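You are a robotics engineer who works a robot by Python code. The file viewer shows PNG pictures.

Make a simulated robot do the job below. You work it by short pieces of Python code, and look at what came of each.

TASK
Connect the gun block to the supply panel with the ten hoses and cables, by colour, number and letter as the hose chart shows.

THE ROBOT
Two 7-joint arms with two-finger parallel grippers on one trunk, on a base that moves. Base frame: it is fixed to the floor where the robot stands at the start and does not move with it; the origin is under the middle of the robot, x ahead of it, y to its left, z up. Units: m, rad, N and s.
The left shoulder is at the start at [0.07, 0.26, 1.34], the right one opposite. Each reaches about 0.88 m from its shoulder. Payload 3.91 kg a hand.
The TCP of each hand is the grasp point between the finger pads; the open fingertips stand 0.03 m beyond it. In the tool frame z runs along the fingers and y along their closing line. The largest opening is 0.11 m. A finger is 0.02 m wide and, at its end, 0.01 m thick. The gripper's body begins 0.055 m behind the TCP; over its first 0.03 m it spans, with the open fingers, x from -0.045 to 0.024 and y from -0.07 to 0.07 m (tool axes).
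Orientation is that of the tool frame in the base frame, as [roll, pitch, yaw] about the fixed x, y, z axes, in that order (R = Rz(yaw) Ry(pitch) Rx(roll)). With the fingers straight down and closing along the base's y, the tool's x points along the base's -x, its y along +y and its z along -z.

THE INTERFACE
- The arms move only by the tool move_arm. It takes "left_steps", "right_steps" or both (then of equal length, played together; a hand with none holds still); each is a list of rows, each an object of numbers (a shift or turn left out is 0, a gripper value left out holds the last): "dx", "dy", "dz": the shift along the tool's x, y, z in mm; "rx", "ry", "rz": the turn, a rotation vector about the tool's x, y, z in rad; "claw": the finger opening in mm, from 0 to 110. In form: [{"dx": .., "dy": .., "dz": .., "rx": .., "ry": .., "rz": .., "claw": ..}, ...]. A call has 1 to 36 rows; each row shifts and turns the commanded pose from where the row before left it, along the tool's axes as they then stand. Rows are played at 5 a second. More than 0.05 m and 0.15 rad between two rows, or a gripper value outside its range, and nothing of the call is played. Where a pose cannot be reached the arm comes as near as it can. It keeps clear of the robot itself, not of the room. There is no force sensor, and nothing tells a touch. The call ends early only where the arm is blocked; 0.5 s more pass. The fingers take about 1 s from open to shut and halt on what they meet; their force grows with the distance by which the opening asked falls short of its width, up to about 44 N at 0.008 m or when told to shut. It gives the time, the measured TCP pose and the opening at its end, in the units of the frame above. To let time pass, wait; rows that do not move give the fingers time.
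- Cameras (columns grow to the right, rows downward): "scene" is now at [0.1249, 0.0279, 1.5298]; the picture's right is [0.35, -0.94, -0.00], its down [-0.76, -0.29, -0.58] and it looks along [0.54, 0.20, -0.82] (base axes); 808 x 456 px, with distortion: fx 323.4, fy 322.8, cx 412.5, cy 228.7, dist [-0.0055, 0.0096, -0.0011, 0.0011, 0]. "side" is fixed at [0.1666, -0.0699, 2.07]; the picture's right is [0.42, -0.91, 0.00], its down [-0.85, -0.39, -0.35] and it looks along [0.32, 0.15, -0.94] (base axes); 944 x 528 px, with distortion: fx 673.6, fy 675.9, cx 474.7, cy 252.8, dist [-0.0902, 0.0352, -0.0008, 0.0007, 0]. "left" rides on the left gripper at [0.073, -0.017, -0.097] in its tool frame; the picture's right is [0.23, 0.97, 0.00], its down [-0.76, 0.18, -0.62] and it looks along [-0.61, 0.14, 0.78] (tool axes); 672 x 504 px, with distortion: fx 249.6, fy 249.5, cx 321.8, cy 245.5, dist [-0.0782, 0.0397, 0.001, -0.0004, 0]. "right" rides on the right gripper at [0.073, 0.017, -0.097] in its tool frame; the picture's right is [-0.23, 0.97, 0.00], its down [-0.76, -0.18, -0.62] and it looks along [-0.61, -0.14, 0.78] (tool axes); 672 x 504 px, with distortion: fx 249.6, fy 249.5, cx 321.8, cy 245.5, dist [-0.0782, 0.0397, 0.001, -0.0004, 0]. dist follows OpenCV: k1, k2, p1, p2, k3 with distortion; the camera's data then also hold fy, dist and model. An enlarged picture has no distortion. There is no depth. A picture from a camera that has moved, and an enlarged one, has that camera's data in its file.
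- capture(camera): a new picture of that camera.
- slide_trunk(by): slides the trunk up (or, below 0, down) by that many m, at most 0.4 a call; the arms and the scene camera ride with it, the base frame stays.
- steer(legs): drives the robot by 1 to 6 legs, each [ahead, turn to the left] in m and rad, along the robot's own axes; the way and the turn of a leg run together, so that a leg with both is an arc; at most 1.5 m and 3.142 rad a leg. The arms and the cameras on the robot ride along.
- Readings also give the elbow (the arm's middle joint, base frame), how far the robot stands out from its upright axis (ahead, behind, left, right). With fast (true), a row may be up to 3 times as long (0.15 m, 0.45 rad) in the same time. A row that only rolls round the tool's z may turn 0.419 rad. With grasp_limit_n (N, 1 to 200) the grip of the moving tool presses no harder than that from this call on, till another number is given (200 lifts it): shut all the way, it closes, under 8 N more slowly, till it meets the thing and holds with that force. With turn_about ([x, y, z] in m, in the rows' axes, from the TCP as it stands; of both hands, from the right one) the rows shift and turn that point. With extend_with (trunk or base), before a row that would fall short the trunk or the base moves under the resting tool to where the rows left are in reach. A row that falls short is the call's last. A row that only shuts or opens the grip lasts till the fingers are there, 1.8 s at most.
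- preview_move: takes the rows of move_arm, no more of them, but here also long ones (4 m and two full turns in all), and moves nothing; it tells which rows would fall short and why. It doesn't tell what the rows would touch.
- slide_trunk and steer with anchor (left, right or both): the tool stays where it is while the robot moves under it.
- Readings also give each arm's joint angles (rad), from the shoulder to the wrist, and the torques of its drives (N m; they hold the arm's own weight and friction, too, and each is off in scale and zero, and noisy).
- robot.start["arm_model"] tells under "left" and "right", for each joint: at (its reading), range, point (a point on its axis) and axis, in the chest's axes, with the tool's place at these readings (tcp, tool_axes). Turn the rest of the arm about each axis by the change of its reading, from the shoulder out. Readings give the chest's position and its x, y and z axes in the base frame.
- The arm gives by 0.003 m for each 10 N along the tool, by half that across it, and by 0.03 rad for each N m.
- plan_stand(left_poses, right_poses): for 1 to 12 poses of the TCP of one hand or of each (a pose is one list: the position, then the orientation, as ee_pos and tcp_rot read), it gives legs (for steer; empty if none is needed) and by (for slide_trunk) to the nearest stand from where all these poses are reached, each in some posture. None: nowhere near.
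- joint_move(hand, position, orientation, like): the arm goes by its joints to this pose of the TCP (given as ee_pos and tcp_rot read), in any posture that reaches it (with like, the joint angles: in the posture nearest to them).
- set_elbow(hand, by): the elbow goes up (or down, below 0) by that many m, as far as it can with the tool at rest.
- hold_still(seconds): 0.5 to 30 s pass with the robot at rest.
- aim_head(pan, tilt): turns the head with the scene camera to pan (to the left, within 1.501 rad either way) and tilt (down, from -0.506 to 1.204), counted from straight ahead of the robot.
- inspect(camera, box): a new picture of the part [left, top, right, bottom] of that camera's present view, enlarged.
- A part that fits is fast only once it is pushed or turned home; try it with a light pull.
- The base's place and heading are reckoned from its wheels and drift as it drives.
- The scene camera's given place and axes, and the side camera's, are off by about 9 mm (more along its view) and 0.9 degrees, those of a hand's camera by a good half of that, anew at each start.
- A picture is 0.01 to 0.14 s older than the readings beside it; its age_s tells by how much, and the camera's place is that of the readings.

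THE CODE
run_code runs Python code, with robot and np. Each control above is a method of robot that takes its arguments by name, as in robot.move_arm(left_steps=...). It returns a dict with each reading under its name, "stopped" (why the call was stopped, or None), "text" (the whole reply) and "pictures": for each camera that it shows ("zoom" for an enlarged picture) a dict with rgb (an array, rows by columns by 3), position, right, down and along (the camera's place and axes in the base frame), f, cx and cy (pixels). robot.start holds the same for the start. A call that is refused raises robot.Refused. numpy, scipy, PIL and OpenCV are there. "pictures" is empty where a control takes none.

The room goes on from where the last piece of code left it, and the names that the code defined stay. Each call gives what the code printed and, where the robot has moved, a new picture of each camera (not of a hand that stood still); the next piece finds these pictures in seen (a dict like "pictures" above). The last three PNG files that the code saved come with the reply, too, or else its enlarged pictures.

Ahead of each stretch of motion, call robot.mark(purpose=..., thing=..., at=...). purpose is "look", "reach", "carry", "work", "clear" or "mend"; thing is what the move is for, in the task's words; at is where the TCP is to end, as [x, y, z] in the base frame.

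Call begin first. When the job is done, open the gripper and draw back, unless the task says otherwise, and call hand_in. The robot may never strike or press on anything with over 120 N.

Request:
begin()

```text
The code runs in /workdir/runs/start0.
clock: 0.0
left_ee_pos: [0.5364, 0.3247, 1.1676]
left_tcp_rot: [3.141, 0.0, 3.141]
left_grip_width: 0.11
left_joint angles: [1.962, 0.703, -1.901, 1.709, -1.459, 0.283, 2.543]
left_joint torques: [18.87, -3.12, 8.07, 0.74, -0.17, 0.08, 0.32]
left_elbow: [0.3558, 0.4833, 1.4489]
right_ee_pos: [0.3992, -0.4811, 1.2401]
right_tcp_rot: [-3.142, 0.0, 3.141]
right_grip_width: 0.1098
right_joint angles: [-0.312, 2.213, 0.321, 2.042, -1.215, 0.506, 2.34]
right_joint torques: [11.22, 13.91, 6.47, -2.51, 0.03, 0.19, -0.15]
right_elbow: [0.1688, -0.558, 1.556]
trunk travel left (down, up): [-0.85, 0.09]
robot x, y, heading: [0.0019, -0.0001, 0.003]
stands out: [0.59, 0.284, 0.56, 0.641]
chest position: [0.0009, 0.0005, 1.3403]
chest axes: [[1.0, 0.0, -0.0002], [0.0, 1.0, 0.0001], [0.0002, -0.0001, 1.0]]
head pan, tilt: [0.358, 0.955]
at 0 s; pictures: scene, right, left, side
```

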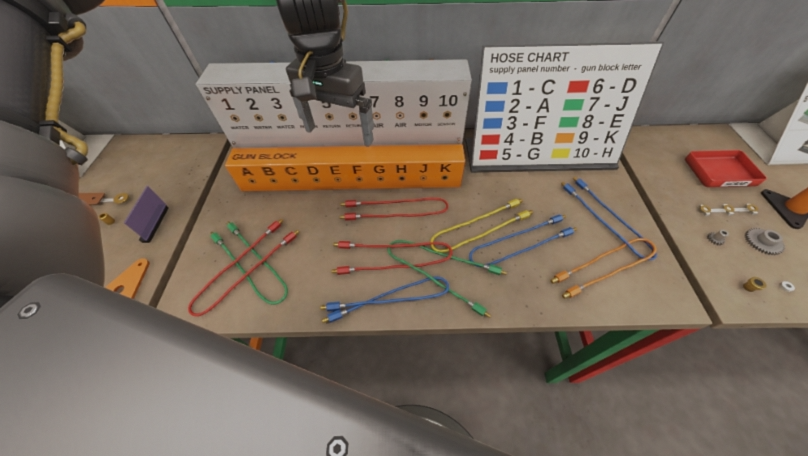

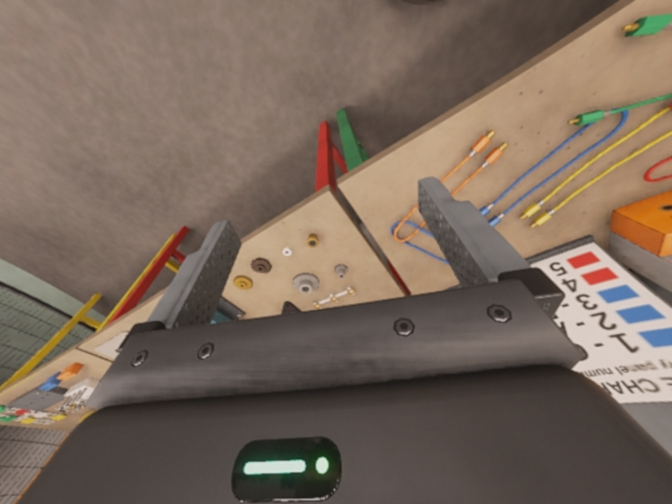

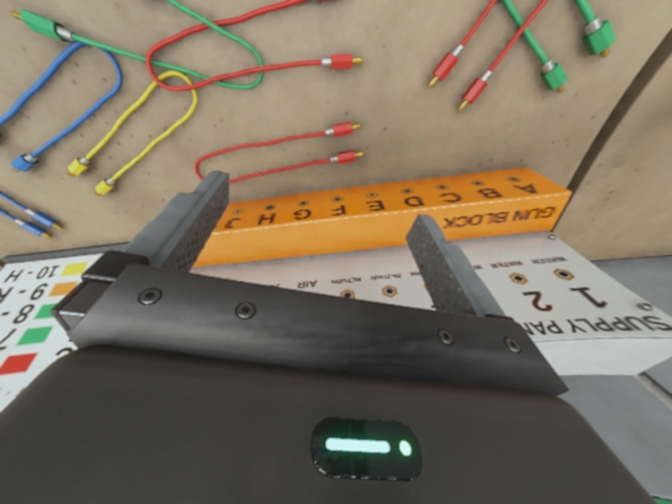

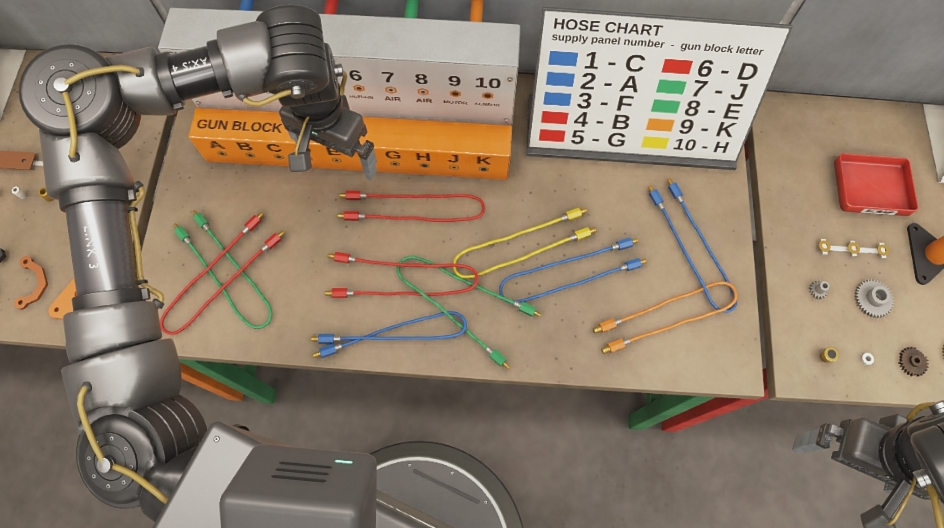

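```python
import numpy as np, json
from PIL import Image
print(robot.start.keys())
for k,v in robot.start['pictures'].items():
    print(k,{a:b for a,b in v.items() if a!='rgb'})
print(json.dumps(robot.start['arm_model'],default=lambda x:np.array(x).tolist()))
r=robot.inspect(camera='scene',box=[470,30,680,180])
print(r['text'])
print({a:b for a,b in r['pictures']['zoom'].items() if a!='rgb'}, r['pictures']['zoom']['rgb'].shape)
r=robot.inspect(camera='scene',box=[190,50,480,210])
r=robot.inspect(camera='side',box=[160,0,540,200])
```

```text
dict_keys(['stopped', 'text', 'clock', 'left_ee_pos', 'left_tcp_rot', 'left_grip_width', 'left_joint angles', 'left_joint torques', 'left_elbow', 'right_ee_pos', 'right_tcp_rot', 'right_grip_width', 'right_joint angles', 'right_joint torques', 'right_elbow', 'trunk travel left (down, up)', 'robot x, y, heading', 'stands out', 'chest position', 'chest axes', 'head pan, tilt', 'pictures', 'arm_model'])
scene {'position': array([0.1249, 0.0279, 1.5298]), 'right': array([ 3.507e-01, -9.365e-01, -1.000e-04]), 'down': array([-0.7647, -0.2863, -0.5772]), 'along': array([ 0.5405,  0.2025, -0.8166]), 'f': 323.4, 'cx': 412.5, 'cy': 228.7, 'fy': 322.8, 'dist': array([-0.0055,  0.0096, -0.0011,  0.0011,  0.    ]), 'model': 'radial', 'age_s': 0.049}
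right {'position': array([ 0.3246, -0.4635,  1.3376]), 'right': array([ 2.279e-01,  9.736e-01, -4.000e-04]), 'down': array([ 0.7614, -0.178 ,  0.6234]), 'along': array([ 0.6069, -0.1424, -0.7819]), 'f': 249.6, 'cx': 321.8, 'cy': 245.5, 'fy': 249.5, 'dist': array([-0.0782,  0.0397,  0.001 , -0.0004,  0.    ]), 'model': 'radial', 'age_s': 0.055}
left {'position': array([0.4628, 0.3074, 1.2635]), 'right': array([-0.2273,  0.9739,  0.002 ]), 'down': array([0.7617, 0.1764, 0.6234]), 'along': array([ 0.6068,  0.1432, -0.7819]), 'f': 249.6, 'cx': 321.8, 'cy': 245.5, 'fy': 249.5, 'dist': array([-0.0782,  0.0397,  0.001 , -0.0004,  0.    ]), 'model': 'radial', 'age_s': 0.038}
side {'position': array([ 0.1666, -0.0699,  2.07  ]), 'right': array([ 0.4193, -0.9078,  0.    ]), 'down': array([-0.8493, -0.3923, -0.3534]), 'along': array([ 0.3208,  0.1482, -0.9355]), 'f': 673.6, 'cx': 474.7, 'cy': 252.8, 'fy': 675.9, 'dist': array([-0.0902,  0.0352, -0.0008,  0.0007,  0.    ]), 'model': 'radial', 'age_s': 0.055}
{"left": {"at": [1.96227, 0.7025, -1.90154, 1.70885, -1.45997, 0.28327, 2.54382], "range": [[-1.15192, 2.96706], [-0.40143, 2.56563], [-2.56563, 2.56563], [0.03491, 2.51327], [-1.46608, 1.46608], [-2.00713, 2.00713], [-3.00197, 3.00197]], "point": [[0.0698, 0.1879, 0.0001], [0.0698, 0.2602, 0.0001], [0.1499, 0.3336, 0.0331], [0.3581, 0.4824, 0.1082], [0.5185, 0.3126, 0.0923], [0.5364, 0.3248, 0.0178], [0.5364, 0.3248, -0.0372]], "axis": [[0.0, -1.0, 0.0001], [-0.3818, 0.0001, 0.9243], [-0.7054, -0.6462, -0.2913], [0.1672, 0.2478, -0.9543], [-0.7935, -0.5407, -0.2794], [-0.5631, 0.8264, 0.0], [0.0001, 0.0001, 1.0]], "slides": [false, false, false, false, false, false, false], "tcp": [0.5364, 0.3248, -0.1722], "tool_axes": [[-1.0, -0.0004, 0.0001], [-0.0004, 1.0, -0.0001], [-0.0001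, -0.0001, -1.0]]}, "right": {"at": [-0.31294, 2.21308, 0.32079, 2.04169, -1.21492, 0.50562, 2.34118], "range": [[-1.15192, 2.96706], [-0.40143, 2.56563], [-2.56563, 2.56563], [0.03491, 2.51327], [-1.46608, 1.46608], [-2.00713, 2.00713], [-3.00197, 3.00197]], "point": [[0.0698, -0.1877, 0.0001], [0.0698, -0.2601, 0.0001], [0.0907, -0.351, 0.0648], [0.1699, -0.5572, 0.2142], [0.3722, -0.4533, 0.1585], [0.3984, -0.4802, 0.0907], [0.3984, -0.4802, 0.0357]], "axis": [[0.0, -1.0, 0.0001], [-0.9515, 0.0, 0.3077], [0.1843, -0.8007, 0.57], [-0.0663, 0.5685, 0.82], [0.6092, -0.6278, 0.4845], [0.7176, 0.6964, 0.0001], [0.0002, 0.0, -1.0]], "slides": [false, false, false, false, false, false, false], "tcp": [0.3984, -0.4802, -0.0993], "tool_axes": [[-1.0, 0.0, -0.0002], [0.0, 1.0, 0.0], [0.0002, 0.0, -1.0]]}}
3.03 times; it has an f, cx and cy of its own
{'position': array([0.1249, 0.0279, 1.5298]), 'right': array([ 3.507e-01, -9.365e-01, -1.000e-04]), 'down': array([-0.7647, -0.2863, -0.5772]), 'along': array([ 0.5405,  0.2025, -0.8166]), 'f': 979.9, 'cx': -86.5, 'cy': 601.9, 'age_s': 0.049} (455, 808, 3)
at 0 s; pictures: 002_zoom.png, 003_zoom.png, 004_zoom.png
```

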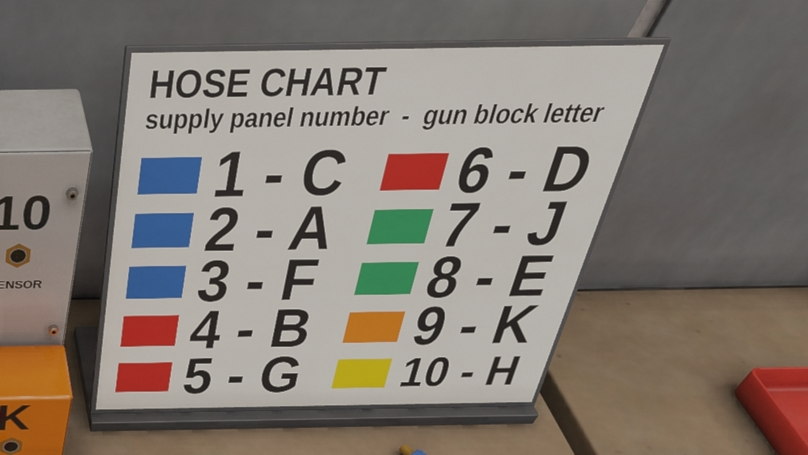

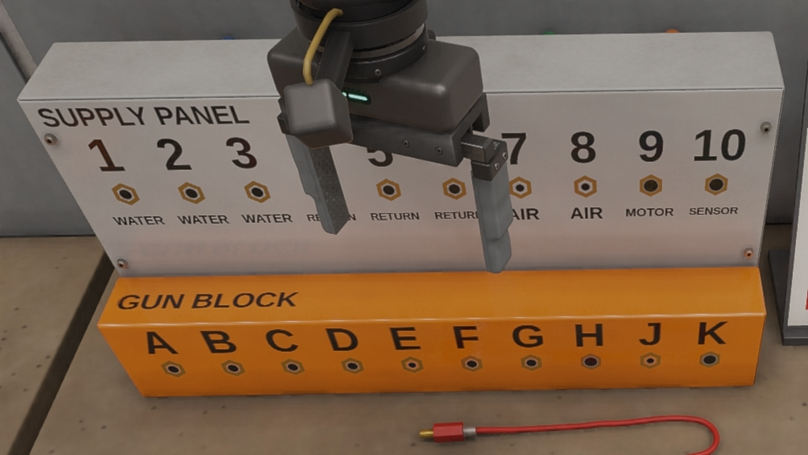

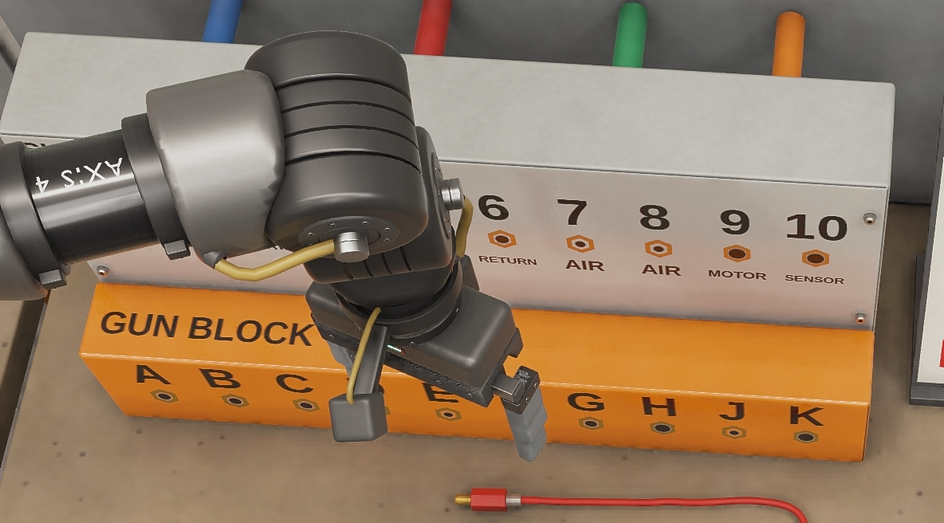

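```python
r=robot.inspect(camera='side',box=[140,190,340,350])
r=robot.inspect(camera='side',box=[300,180,560,380])
r=robot.inspect(camera='side',box=[530,170,760,370])
```

```text
at 0 s; pictures: 005_zoom.png, 006_zoom.png, 007_zoom.png
```

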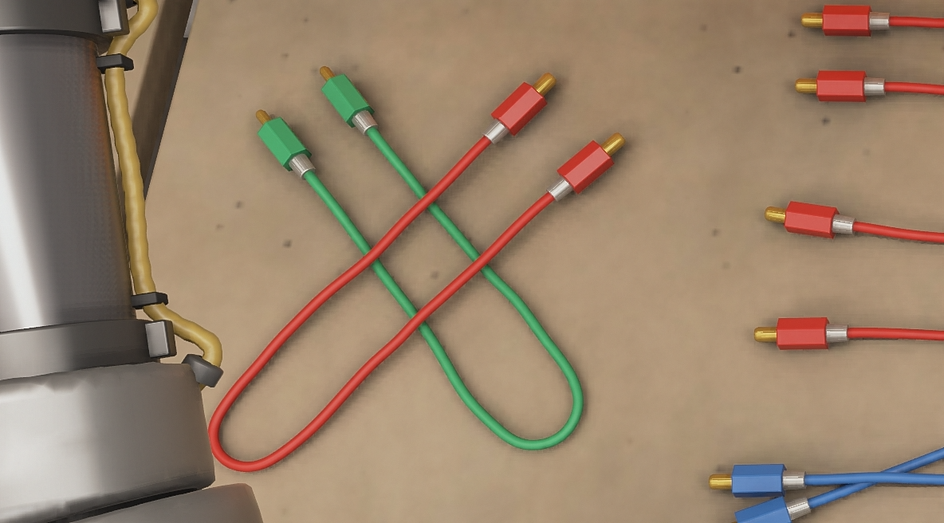

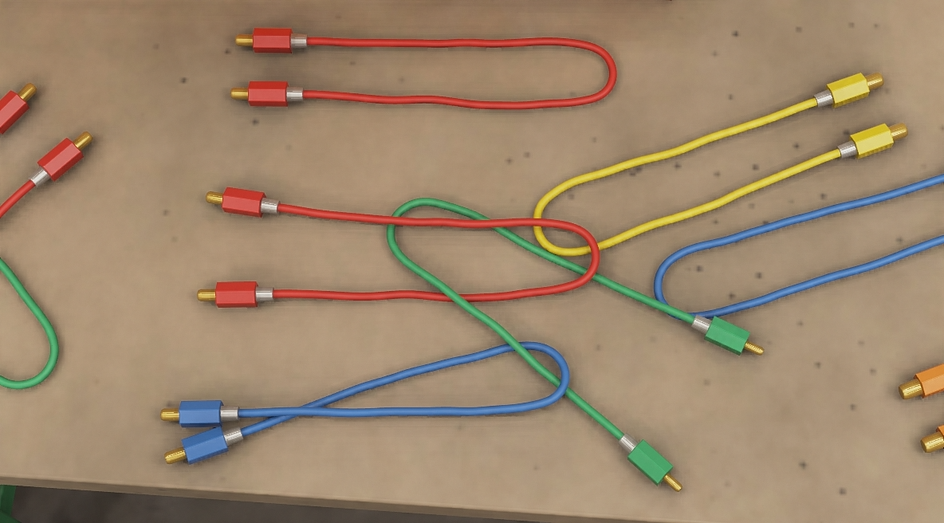

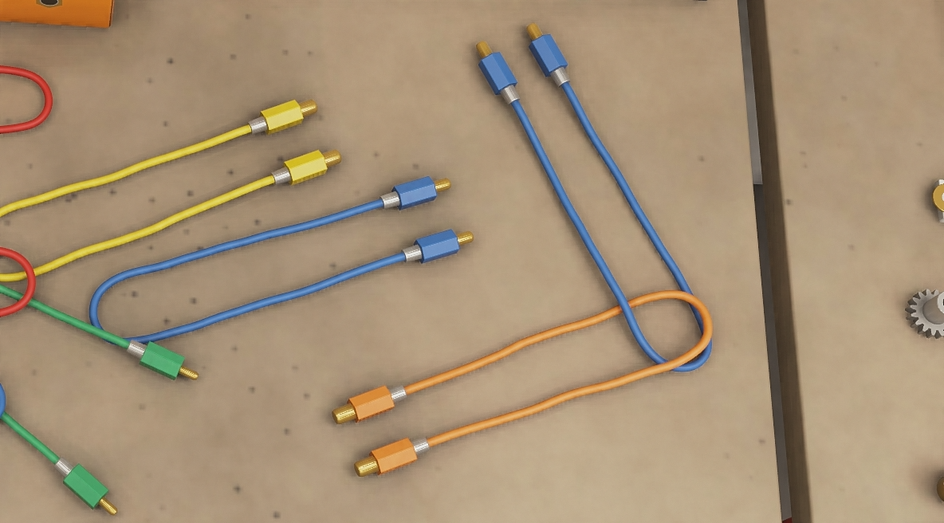

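```python
import cv2
from scipy.spatial.transform import Rotation as Rot
def undist(cam,uv):
    uv=np.array(uv,float).reshape(-1,1,2)
    K=np.array([[cam['f'],0,cam['cx']],[0,cam.get('fy',cam['f']),cam['cy']],[0,0,1]])
    d=np.array(cam.get('dist',np.zeros(5)),float)
    return cv2.undistortPointsIter(uv,K,d,None,None,(cv2.TERM_CRITERIA_COUNT|cv2.TERM_CRITERIA_EPS,50,1e-9)).reshape(-1,2)
def ray(cam,uv):
    x,y=undist(cam,uv)[0]
    d=x*np.array(cam['right'])+y*np.array(cam['down'])+np.array(cam['along'])
    return np.array(cam['position']),d/np.linalg.norm(d)
def proj(cam,P):
    P=np.array(P,float).reshape(-1,3)
    R=np.array([cam['right'],cam['down'],cam['along']])
    pc=(P-np.array(cam['position']))@R.T
    x=pc[:,0]/pc[:,2];y=pc[:,1]/pc[:,2]
    k1,k2,p1,p2,k3=cam.get('dist',np.zeros(5))
    r2=x*x+y*y
    s=1+k1*r2+k2*r2**2+k3*r2**3
    xd=x*s+2*p1*x*y+p2*(r2+2*x*x); yd=y*s+p1*(r2+2*y*y)+2*p2*x*y
    return np.stack([cam['f']*xd+cam['cx'],cam.get('fy',cam['f'])*yd+cam['cy']],1)
def tri(obs):
    A=np.zeros((3,3));b=np.zeros(3);rs=[]
    for cam,uv in obs:
        o,d=ray(cam,uv);M=np.eye(3)-np.outer(d,d);A+=M;b+=M@o;rs.append((o,M))
    p=np.linalg.solve(A,b)
    return p,[np.linalg.norm(M@(p-o)) for o,M in rs]
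def onz(cam,uv,z):
    o,d=ray(cam,uv);return o+d*(z-o[2])/d[2]
P0=robot.start['pictures']
Z={}
def zoom(name,camera,box):
    r=robot.inspect(camera=camera,box=box);Z[name]=r['pictures']['zoom'];return Z[name]
zoom('a','side',[420,60,530,180])
zoom('b','scene',[380,85,470,195])
zoom('c','left',[190,150,600,330])
print(Z['c']['rgb'].shape)
```

```text
(506, 672, 3)
at 0 s; pictures: 008_zoom.png, 009_zoom.png, 010_zoom.png
```

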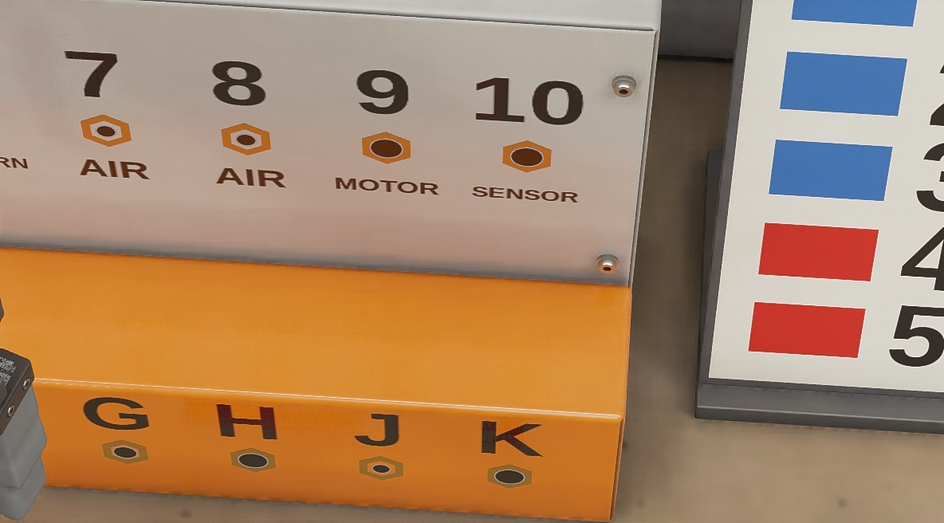

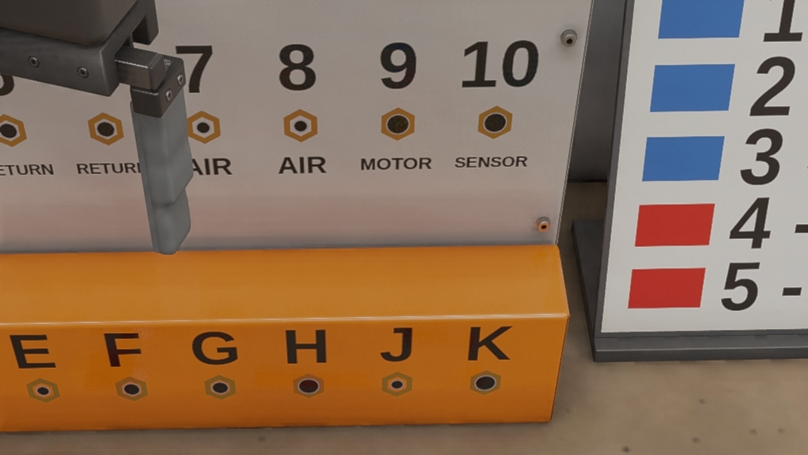

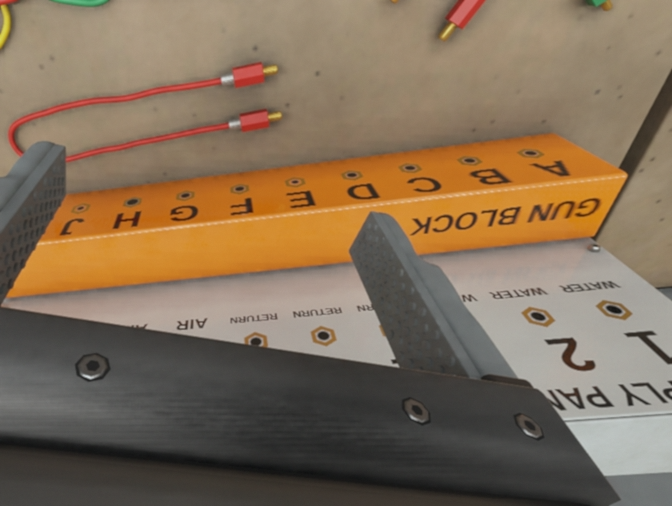

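```python
zoom('s3','scene',[190,50,480,210]); zoom('d4','side',[160,0,540,200])
a,b,c,s3,d4=Z['a'],Z['b'],Z['c'],Z['s3'],Z['d4']
obs={
'7':[(a,(106,131)),(b,(203,127))],
'8':[(a,(246,139)),(b,(300.5,126))],
'9':[(a,(386,148)),(b,(398,124))],
'10':[(a,(527,157)),(b,(495,122.5))],
'G':[(a,(125,452)),(b,(220,388)),(c,(185,195))],
'H':[(a,(253,460.5)),(b,(308,386)),(c,(133,202))],
'J':[(a,(381,468)),(b,(397,384.5)),(c,(81,208))],
'K':[(a,(509,476.5)),(b,(485,383))],
'A':[(d4,(163,397)),(s3,(174,369)),(c,(531,153))],
'B':[(d4,(235,401)),(s3,(233,368)),(c,(470,160))],
'1':[(s3,(126,194)),(c,(615,310))],
'2':[(s3,(191,193)),(c,(538,316))],
'5':[(s3,(388,189)),(c,(323,335))],
'6':[(s3,(454,188)),(d4,(502,239)),(c,(257,341))],
}
for k,o in obs.items():
    p,e=tri(o);print(k,p.round(4),np.round(e,4))
```

```text
7 [0.7459 0.3614 1.0331] [0.0041 0.0041]
8 [0.7656 0.3057 1.0347] [0.0042 0.0042]
9 [0.7837 0.2497 1.0383] [0.0041 0.0041]
10 [0.8026 0.1945 1.0405] [0.0037 0.0037]
G [0.6674 0.3269 0.9003] [0.0081 0.0047 0.0036]
H [0.6882 0.274  0.9001] [0.0069 0.0046 0.0028]
J [0.7088 0.2204 0.9002] [0.0066 0.0047 0.0031]
K [0.7338 0.1683 0.8965] [0.0049 0.0049]
A [0.5571 0.6766 0.8653] [0.0063 0.0054 0.005 ]
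B [0.5781 0.6185 0.8673] [0.0066 0.0043 0.0057]
1 [0.6171 0.6859 1.0309] [0.0005 0.0005]
2 [0.6417 0.6355 1.0269] [0.0005 0.0005]
5 [0.6686 0.4406 1.0627] [0.0003 0.0003]
6 [0.7218 0.412  1.035 ] [0.0016 0.0072 0.006 ]
at 0 s; pictures: 011_zoom.png, 012_zoom.png
```

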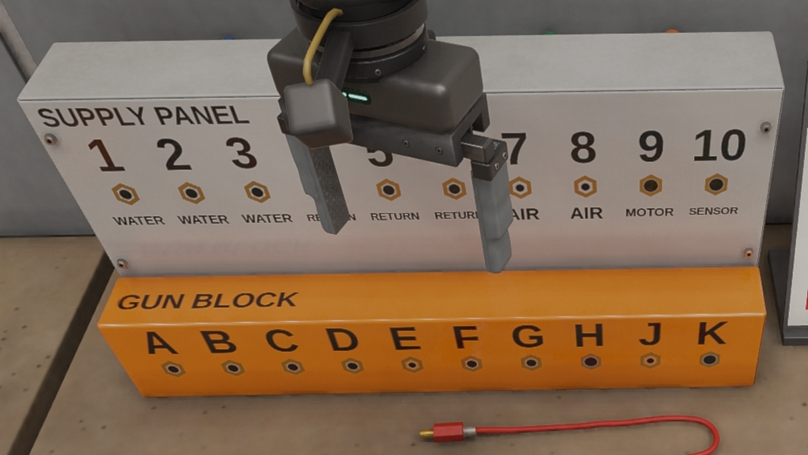

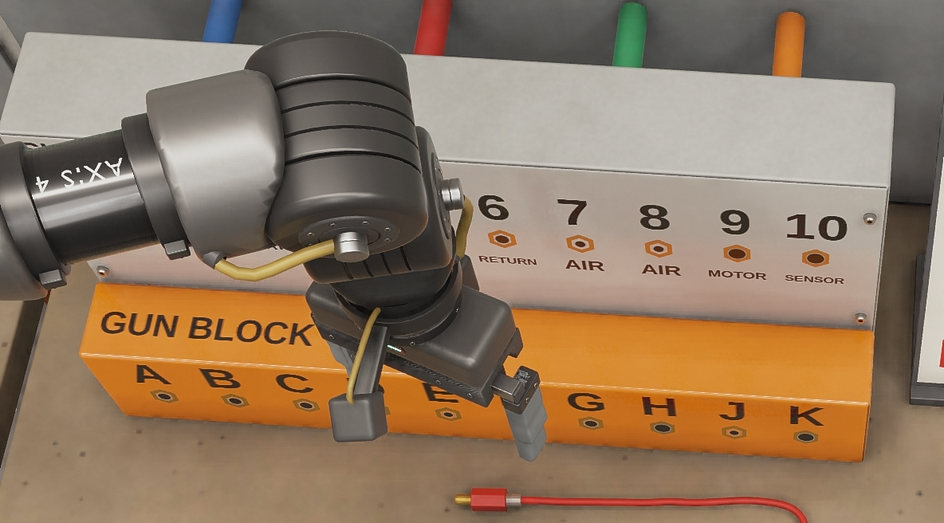

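```python
zoom('p1','side',[165,205,295,260])
zoom('p2','left',[300,40,400,175])
zoom('p3','scene',[280,60,400,155])
```

```text
at 0 s; pictures: 013_zoom.png, 014_zoom.png, 015_zoom.png
```

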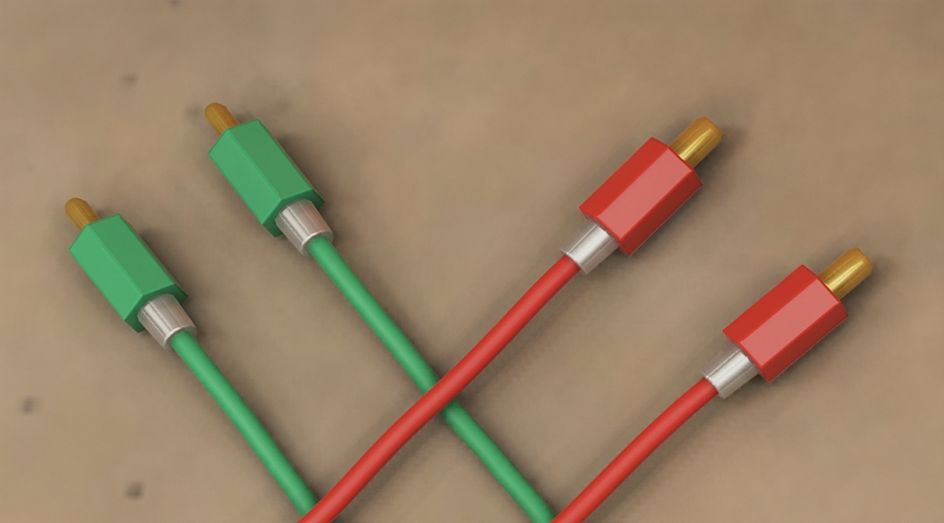

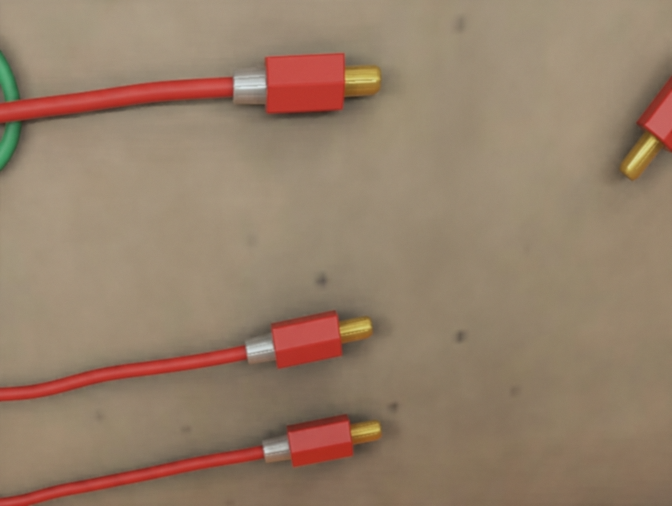

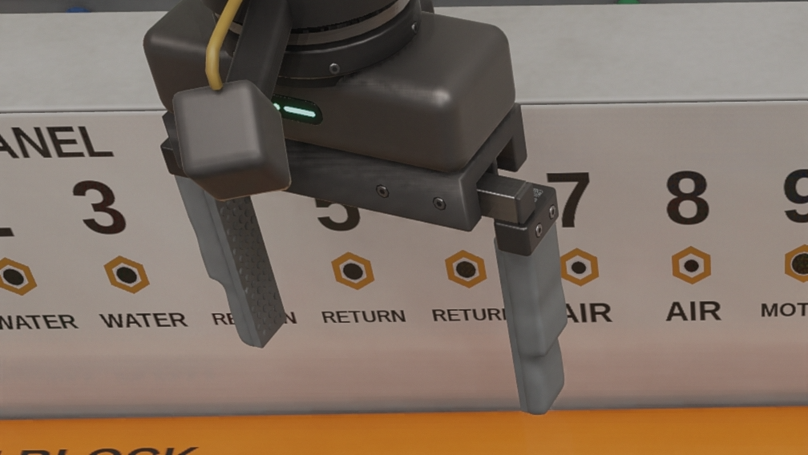

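```python
import pickle, os
def mosaic(camera,box,scale=6):
    # rectified pinhole mosaic of zoom tiles
    W,H={'side':(944,528),'scene':(808,456),'left':(672,504),'right':(672,504)}[camera]
    tw,th=W/scale,H/scale
    tiles=[]
    nx=int(np.ceil((box[2]-box[0])/(tw*0.85)));ny=int(np.ceil((box[3]-box[1])/(th*0.85)))
    xs=np.linspace(box[0],max(box[0],box[2]-tw),nx);ys=np.linspace(box[1],max(box[1],box[3]-th),ny)
    for y in ys:
        for x in xs:
            bx=[int(round(x)),int(round(y)),min(W,int(round(x+tw))),min(H,int(round(y+th)))]
            tiles.append(robot.inspect(camera=camera,box=bx)['pictures']['zoom'])
    return tiles
import time
t=time.time()
T_side=mosaic('side',[150,50,770,390]);print(len(T_side),time.time()-t)
for z in T_side[:6]:print(z['f'],z['cx'],z['cy'],z['rgb'].shape,z['along'])
```

```text
25 38.302212715148926
3822.4 1898.8 1177.1 (523, 944, 3) [ 0.3208  0.1482 -0.9355]
3893.2 1235.0 1186.1 (523, 944, 3) [ 0.3208  0.1482 -0.9355]
3947.0 559.5 1194.8 (523, 944, 3) [ 0.3208  0.1482 -0.9355]
3912.3 -120.3 1188.9 (523, 944, 3) [ 0.3208  0.1482 -0.9355]
3848.2 -787.8 1180.0 (523, 944, 3) [ 0.3208  0.1482 -0.9355]
3882.3 1916.8 821.8 (523, 944, 3) [ 0.3208  0.1482 -0.9355]
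at 0 s; pictures: 038_zoom.png, 039_zoom.png, 040_zoom.png
```

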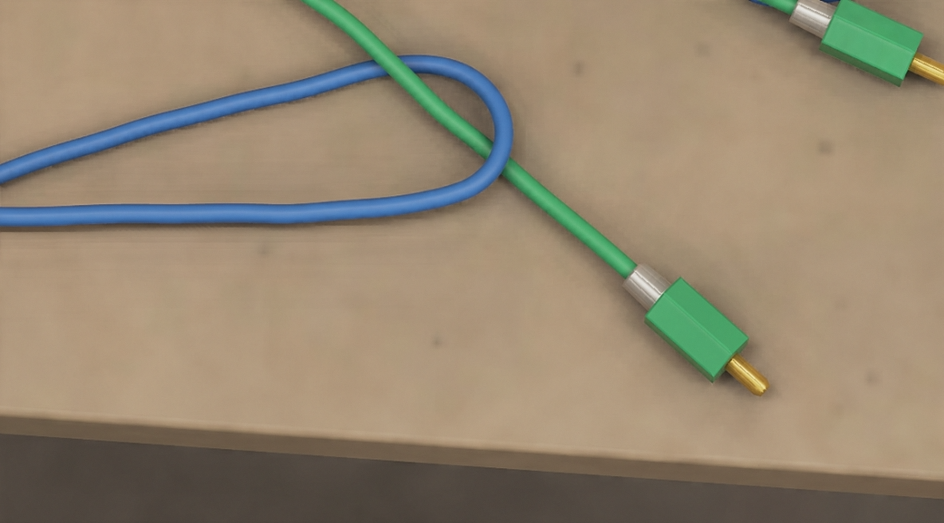

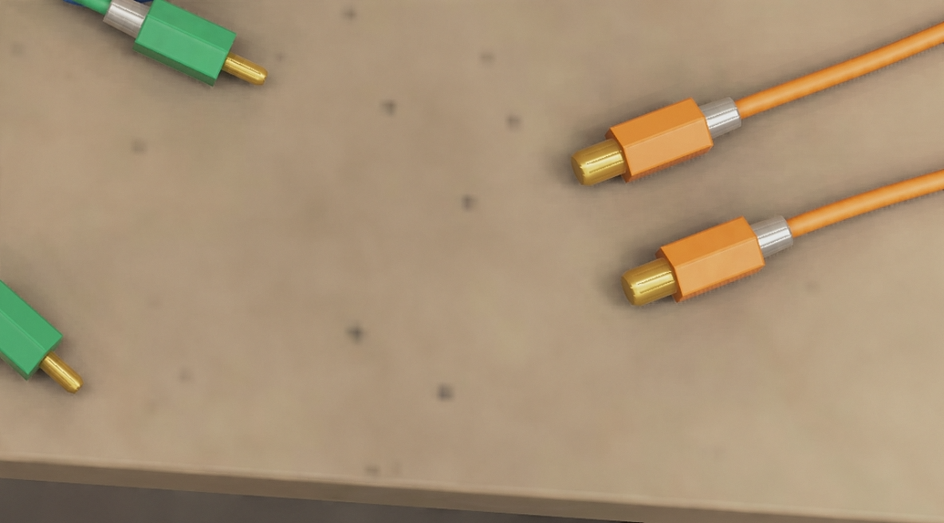

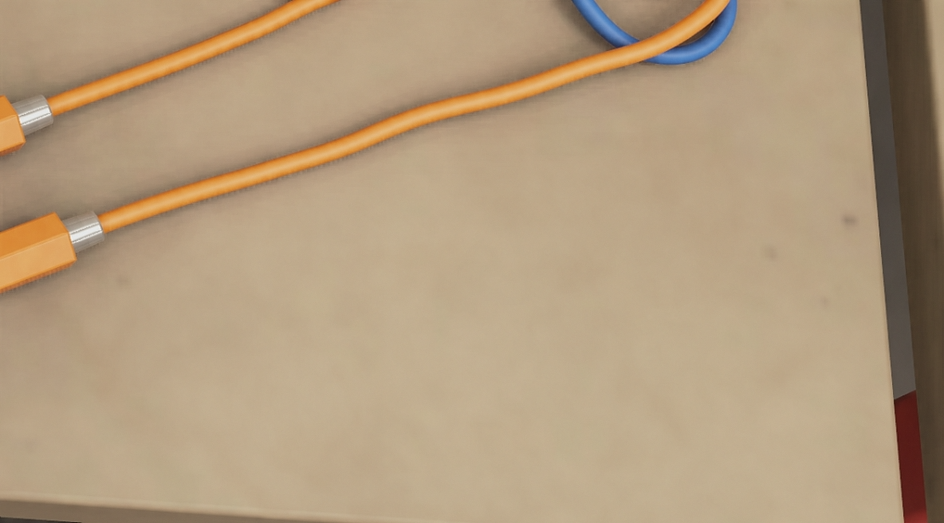

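```python
t=time.time()
T_scene=mosaic('scene',[185,90,670,330],scale=5);print(len(T_scene),time.time()-t)
T_left=mosaic('left',[0,0,672,310],scale=4);print(len(T_left),time.time()-t)
T_right=mosaic('right',[380,10,672,270],scale=4);print(len(T_right),time.time()-t)
pickle.dump(dict(side=T_side,scene=T_scene,left=T_left,right=T_right),open('tiles0.pkl','wb'))
def stitch(tiles,f=None):
    f=f or np.mean([z['f'] for z in tiles])
    x0=min((-z['cx'])/z['f'] for z in tiles);x1=max((z['rgb'].shape[1]-z['cx'])/z['f'] for z in tiles)
    y0=min((-z['cy'])/z['f'] for z in tiles);y1=max((z['rgb'].shape[0]-z['cy'])/z['f'] for z in tiles)
    W=int((x1-x0)*f);H=int((y1-y0)*f);cx=-x0*f;cy=-y0*f
    acc=np.zeros((H,W,3),np.float32);wt=np.zeros((H,W),np.float32)
    for z in tiles:
        s=f/z['f'];M=np.array([[s,0,cx-s*z['cx']],[0,s,cy-s*z['cy']]])
        h,w=z['rgb'].shape[:2]
        m=np.minimum.outer(np.minimum(np.arange(h),np.arange(h)[::-1]),np.minimum(np.arange(w),np.arange(w)[::-1])).astype(np.float32)**2
        mw=cv2.warpAffine(m,M,(W,H))
        acc+=cv2.warpAffine(z['rgb'].astype(np.float32),M,(W,H),borderMode=cv2.BORDER_REPLICATE)*mw[...,None];wt+=mw
    im=(acc/np.maximum(wt,1e-6)[...,None]).clip(0,255).astype(np.uint8)
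    c={k:tiles[0][k] for k in('position','right','down','along')};c.update(f=f,cx=cx,cy=cy,rgb=im);return c
M0={k:stitch(v) for k,v in dict(side=T_side,scene=T_scene,left=T_left,right=T_right).items()}
for k,v in M0.items():print(k,v['rgb'].shape,v['f'])
def save(im,name,maxw=1600):
    im=np.asarray(im)
    if im.shape[1]>maxw: im=cv2.resize(im,(maxw,int(im.shape[0]*maxw/im.shape[1])),interpolation=cv2.INTER_AREA)
    Image.fromarray(im).save(name)
save(M0['side']['rgb'],'m_side.png',2000);save(M0['left']['rgb'],'m_left.png');save(M0['right']['rgb'],'m_right.png')
```

```text
16 18.214552640914917
15 34.51946187019348
9 43.457114458084106
side (2031, 3725, 3) 3934.64
scene (1201, 2418, 3) 1612.13125
left (1238, 2623, 3) 953.2333333333332
right (1035, 1138, 3) 950.2222222222222
at 0 s; pictures: m_side.png, m_left.png, m_right.png
```

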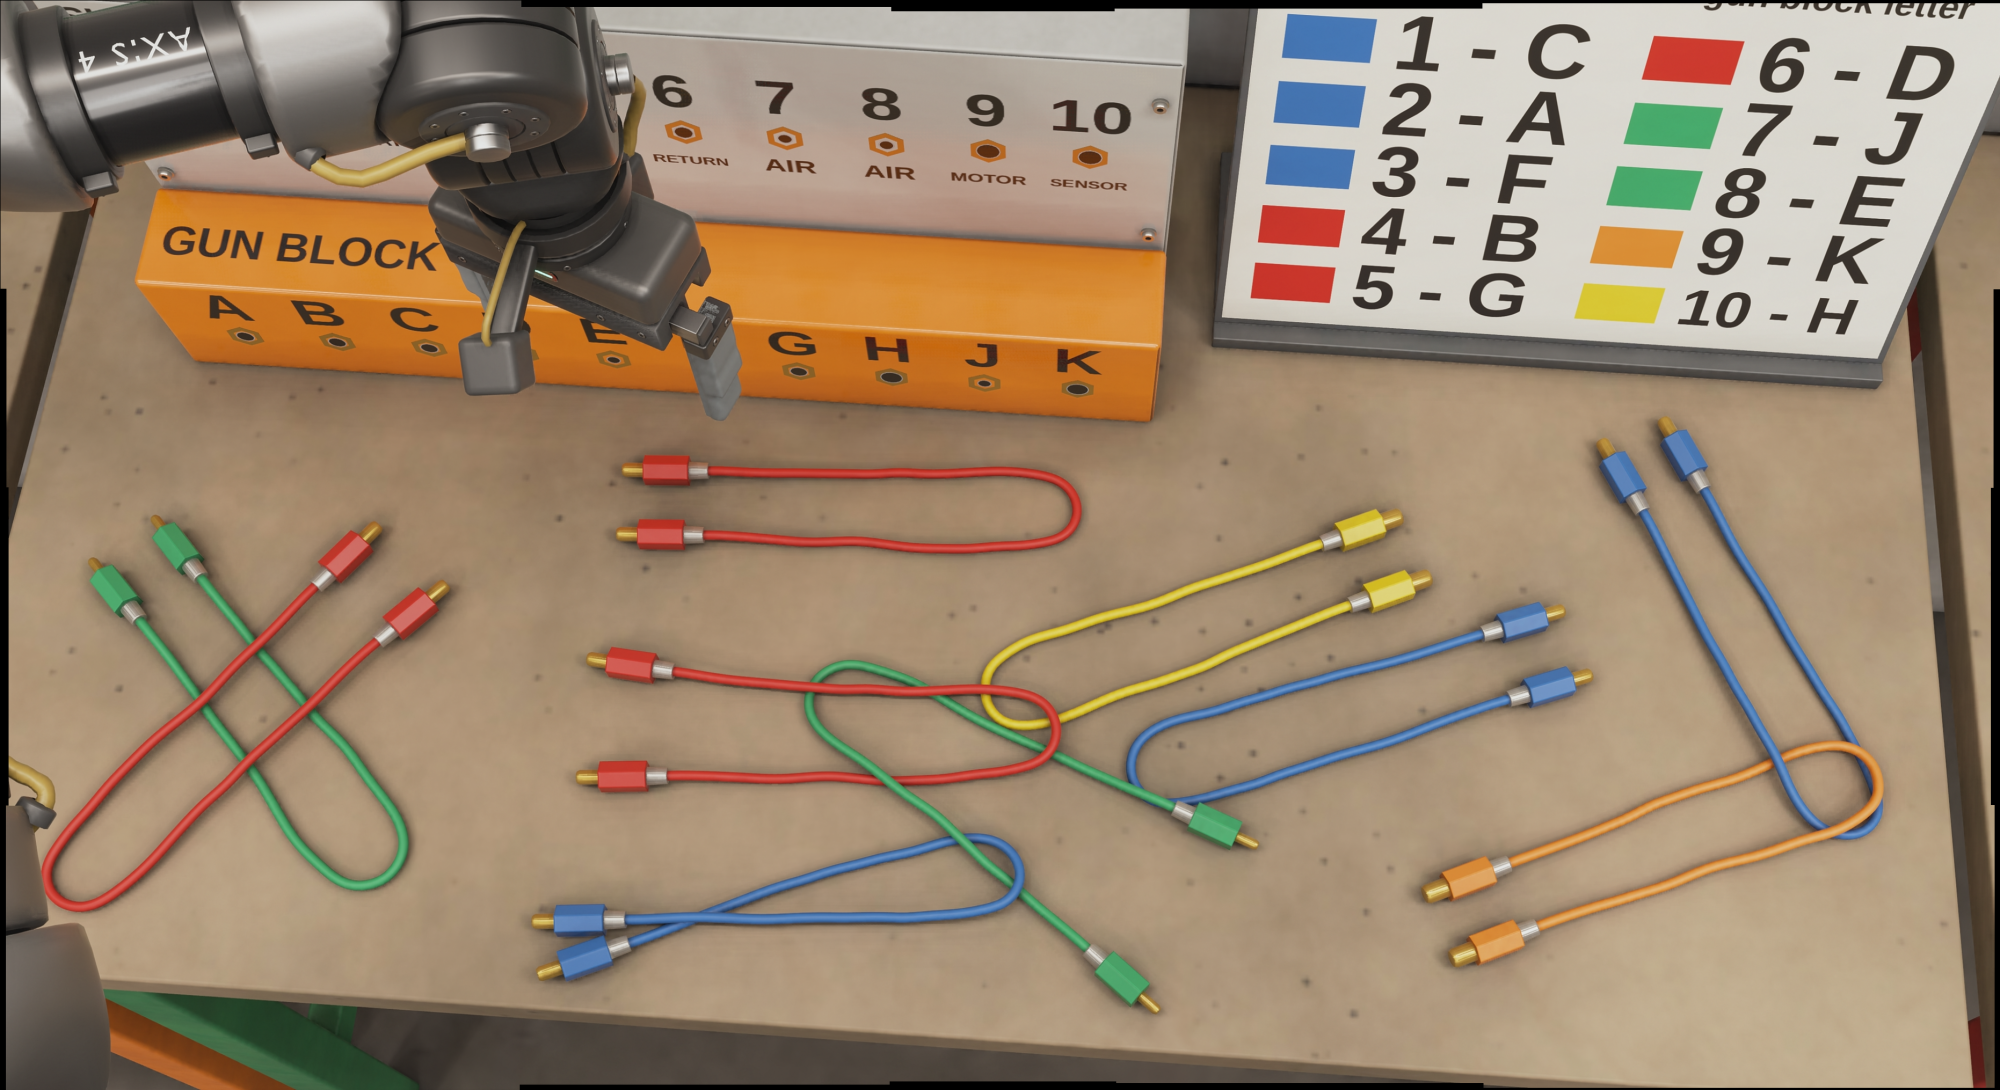

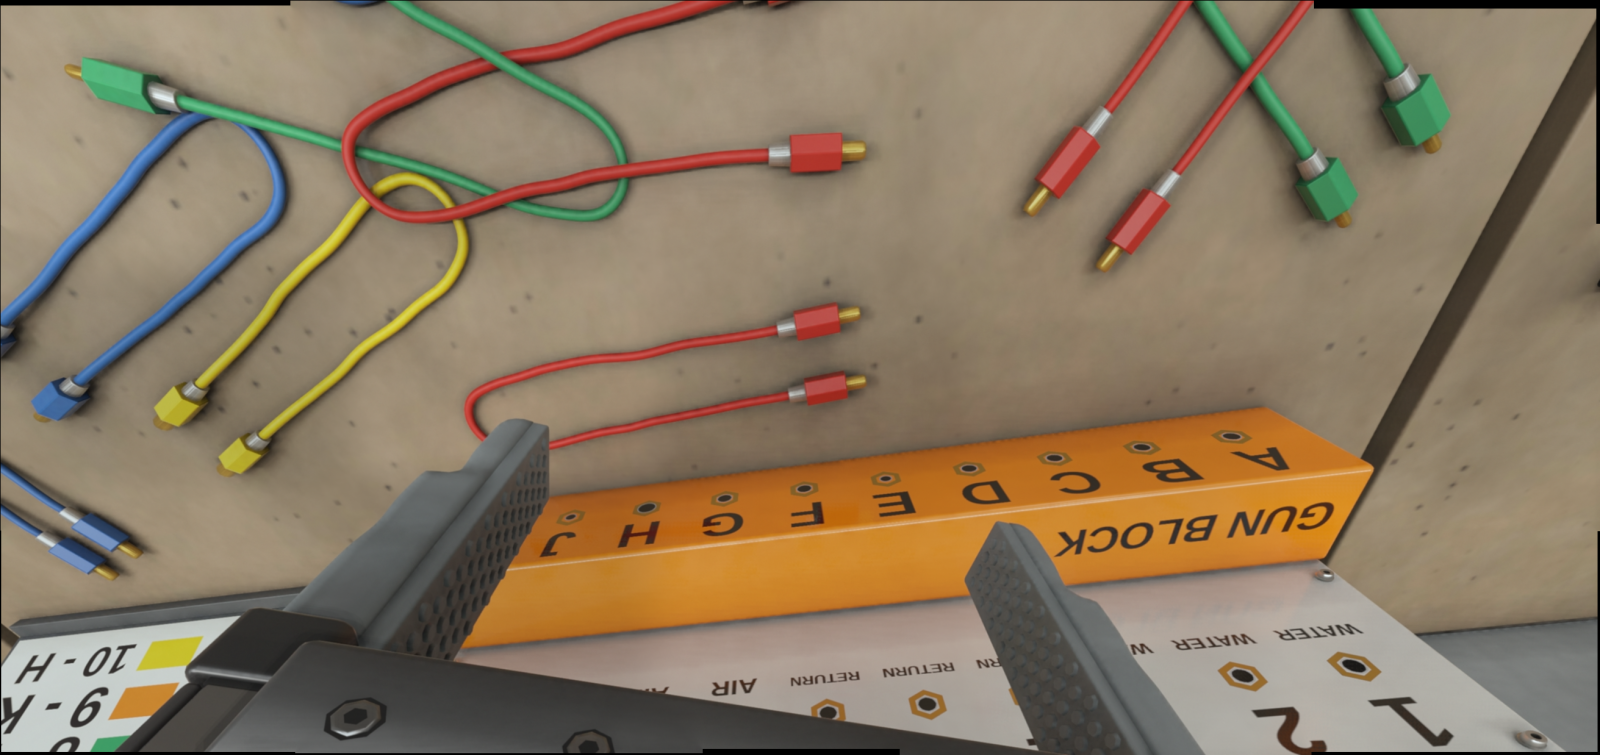

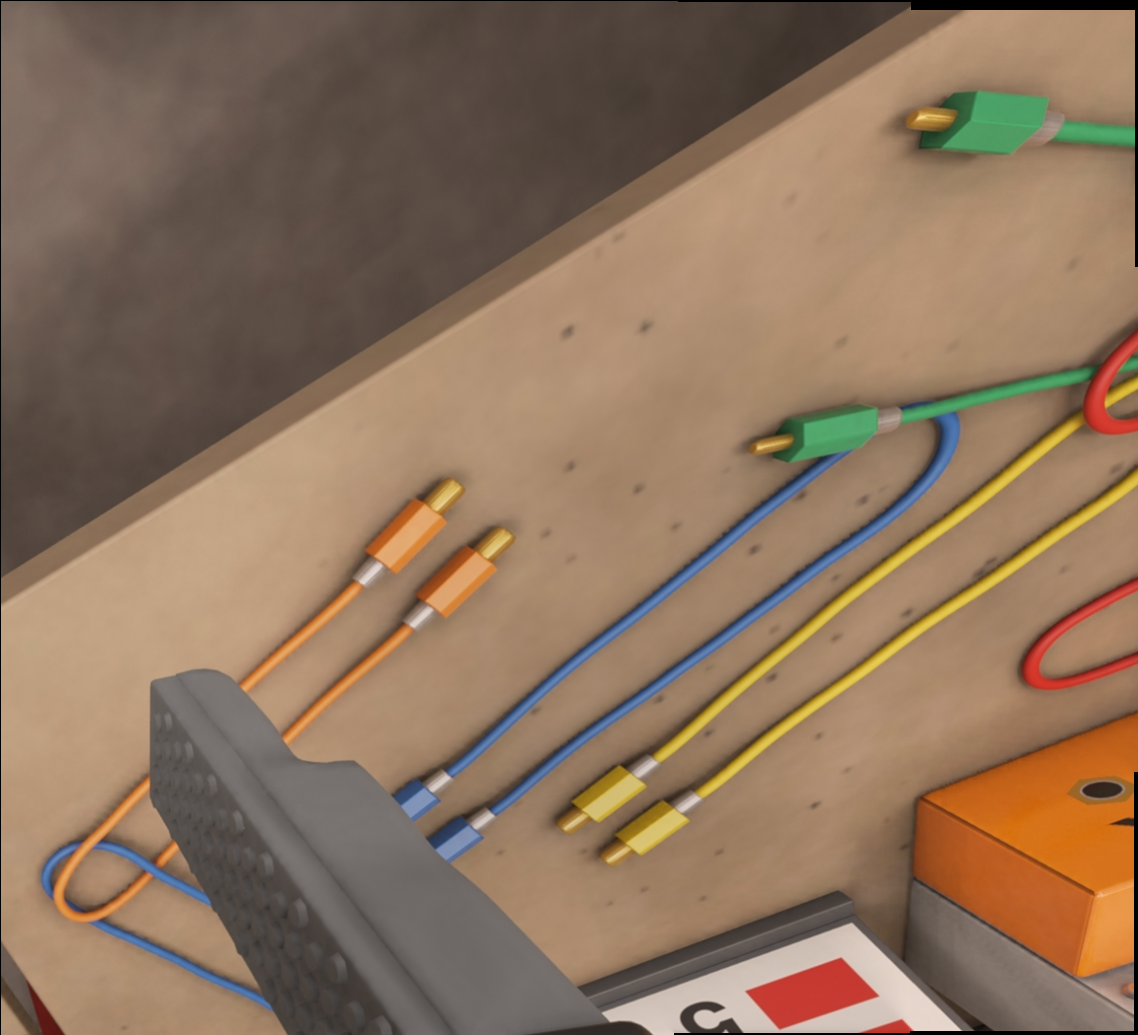

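```python
save(M0['scene']['rgb'],'m_scene.png',2000)
ss=3725/2000; sl=2623/1600
def S(u,v):return (M0['side'],((u+.5)*ss-.5,(v+.5)*ss-.5))
def L(u,v):return (M0['left'],((u+.5)*sl-.5,(v+.5)*sl-.5))
def R_(u,v):return (M0['right'],(u,v))
for o in [[S(1353,1014),R_(567,331)],[S(1305,982),R_(646,327)],[S(559,518),L(918,319)],[S(646,568),L(826,283)],[S(1225,462),R_(815,805)],[S(666,470),L(825,388)],[S(1215,825),L(120,86),R_(828,433)]]:
    p,e=tri(o);print(p.round(4),np.round(e,4))
```

```text
[ 0.4574 -0.1317  0.8359] [0.0001 0.0001]
[ 0.4631 -0.0989  0.8374] [0.0002 0.0002]
[0.5188 0.4104 0.9178] [0.0046 0.0046]
[0.5168 0.3564 0.8995] [0.0028 0.0028]
[0.7531 0.0762 0.8418] [0.0004 0.0004]
[0.5655 0.3656 0.9317] [0. 0.]
[ 0.5208 -0.0191  0.862 ] [0.005  0.0032 0.0035]
at 0 s; pictures: m_scene.png
```

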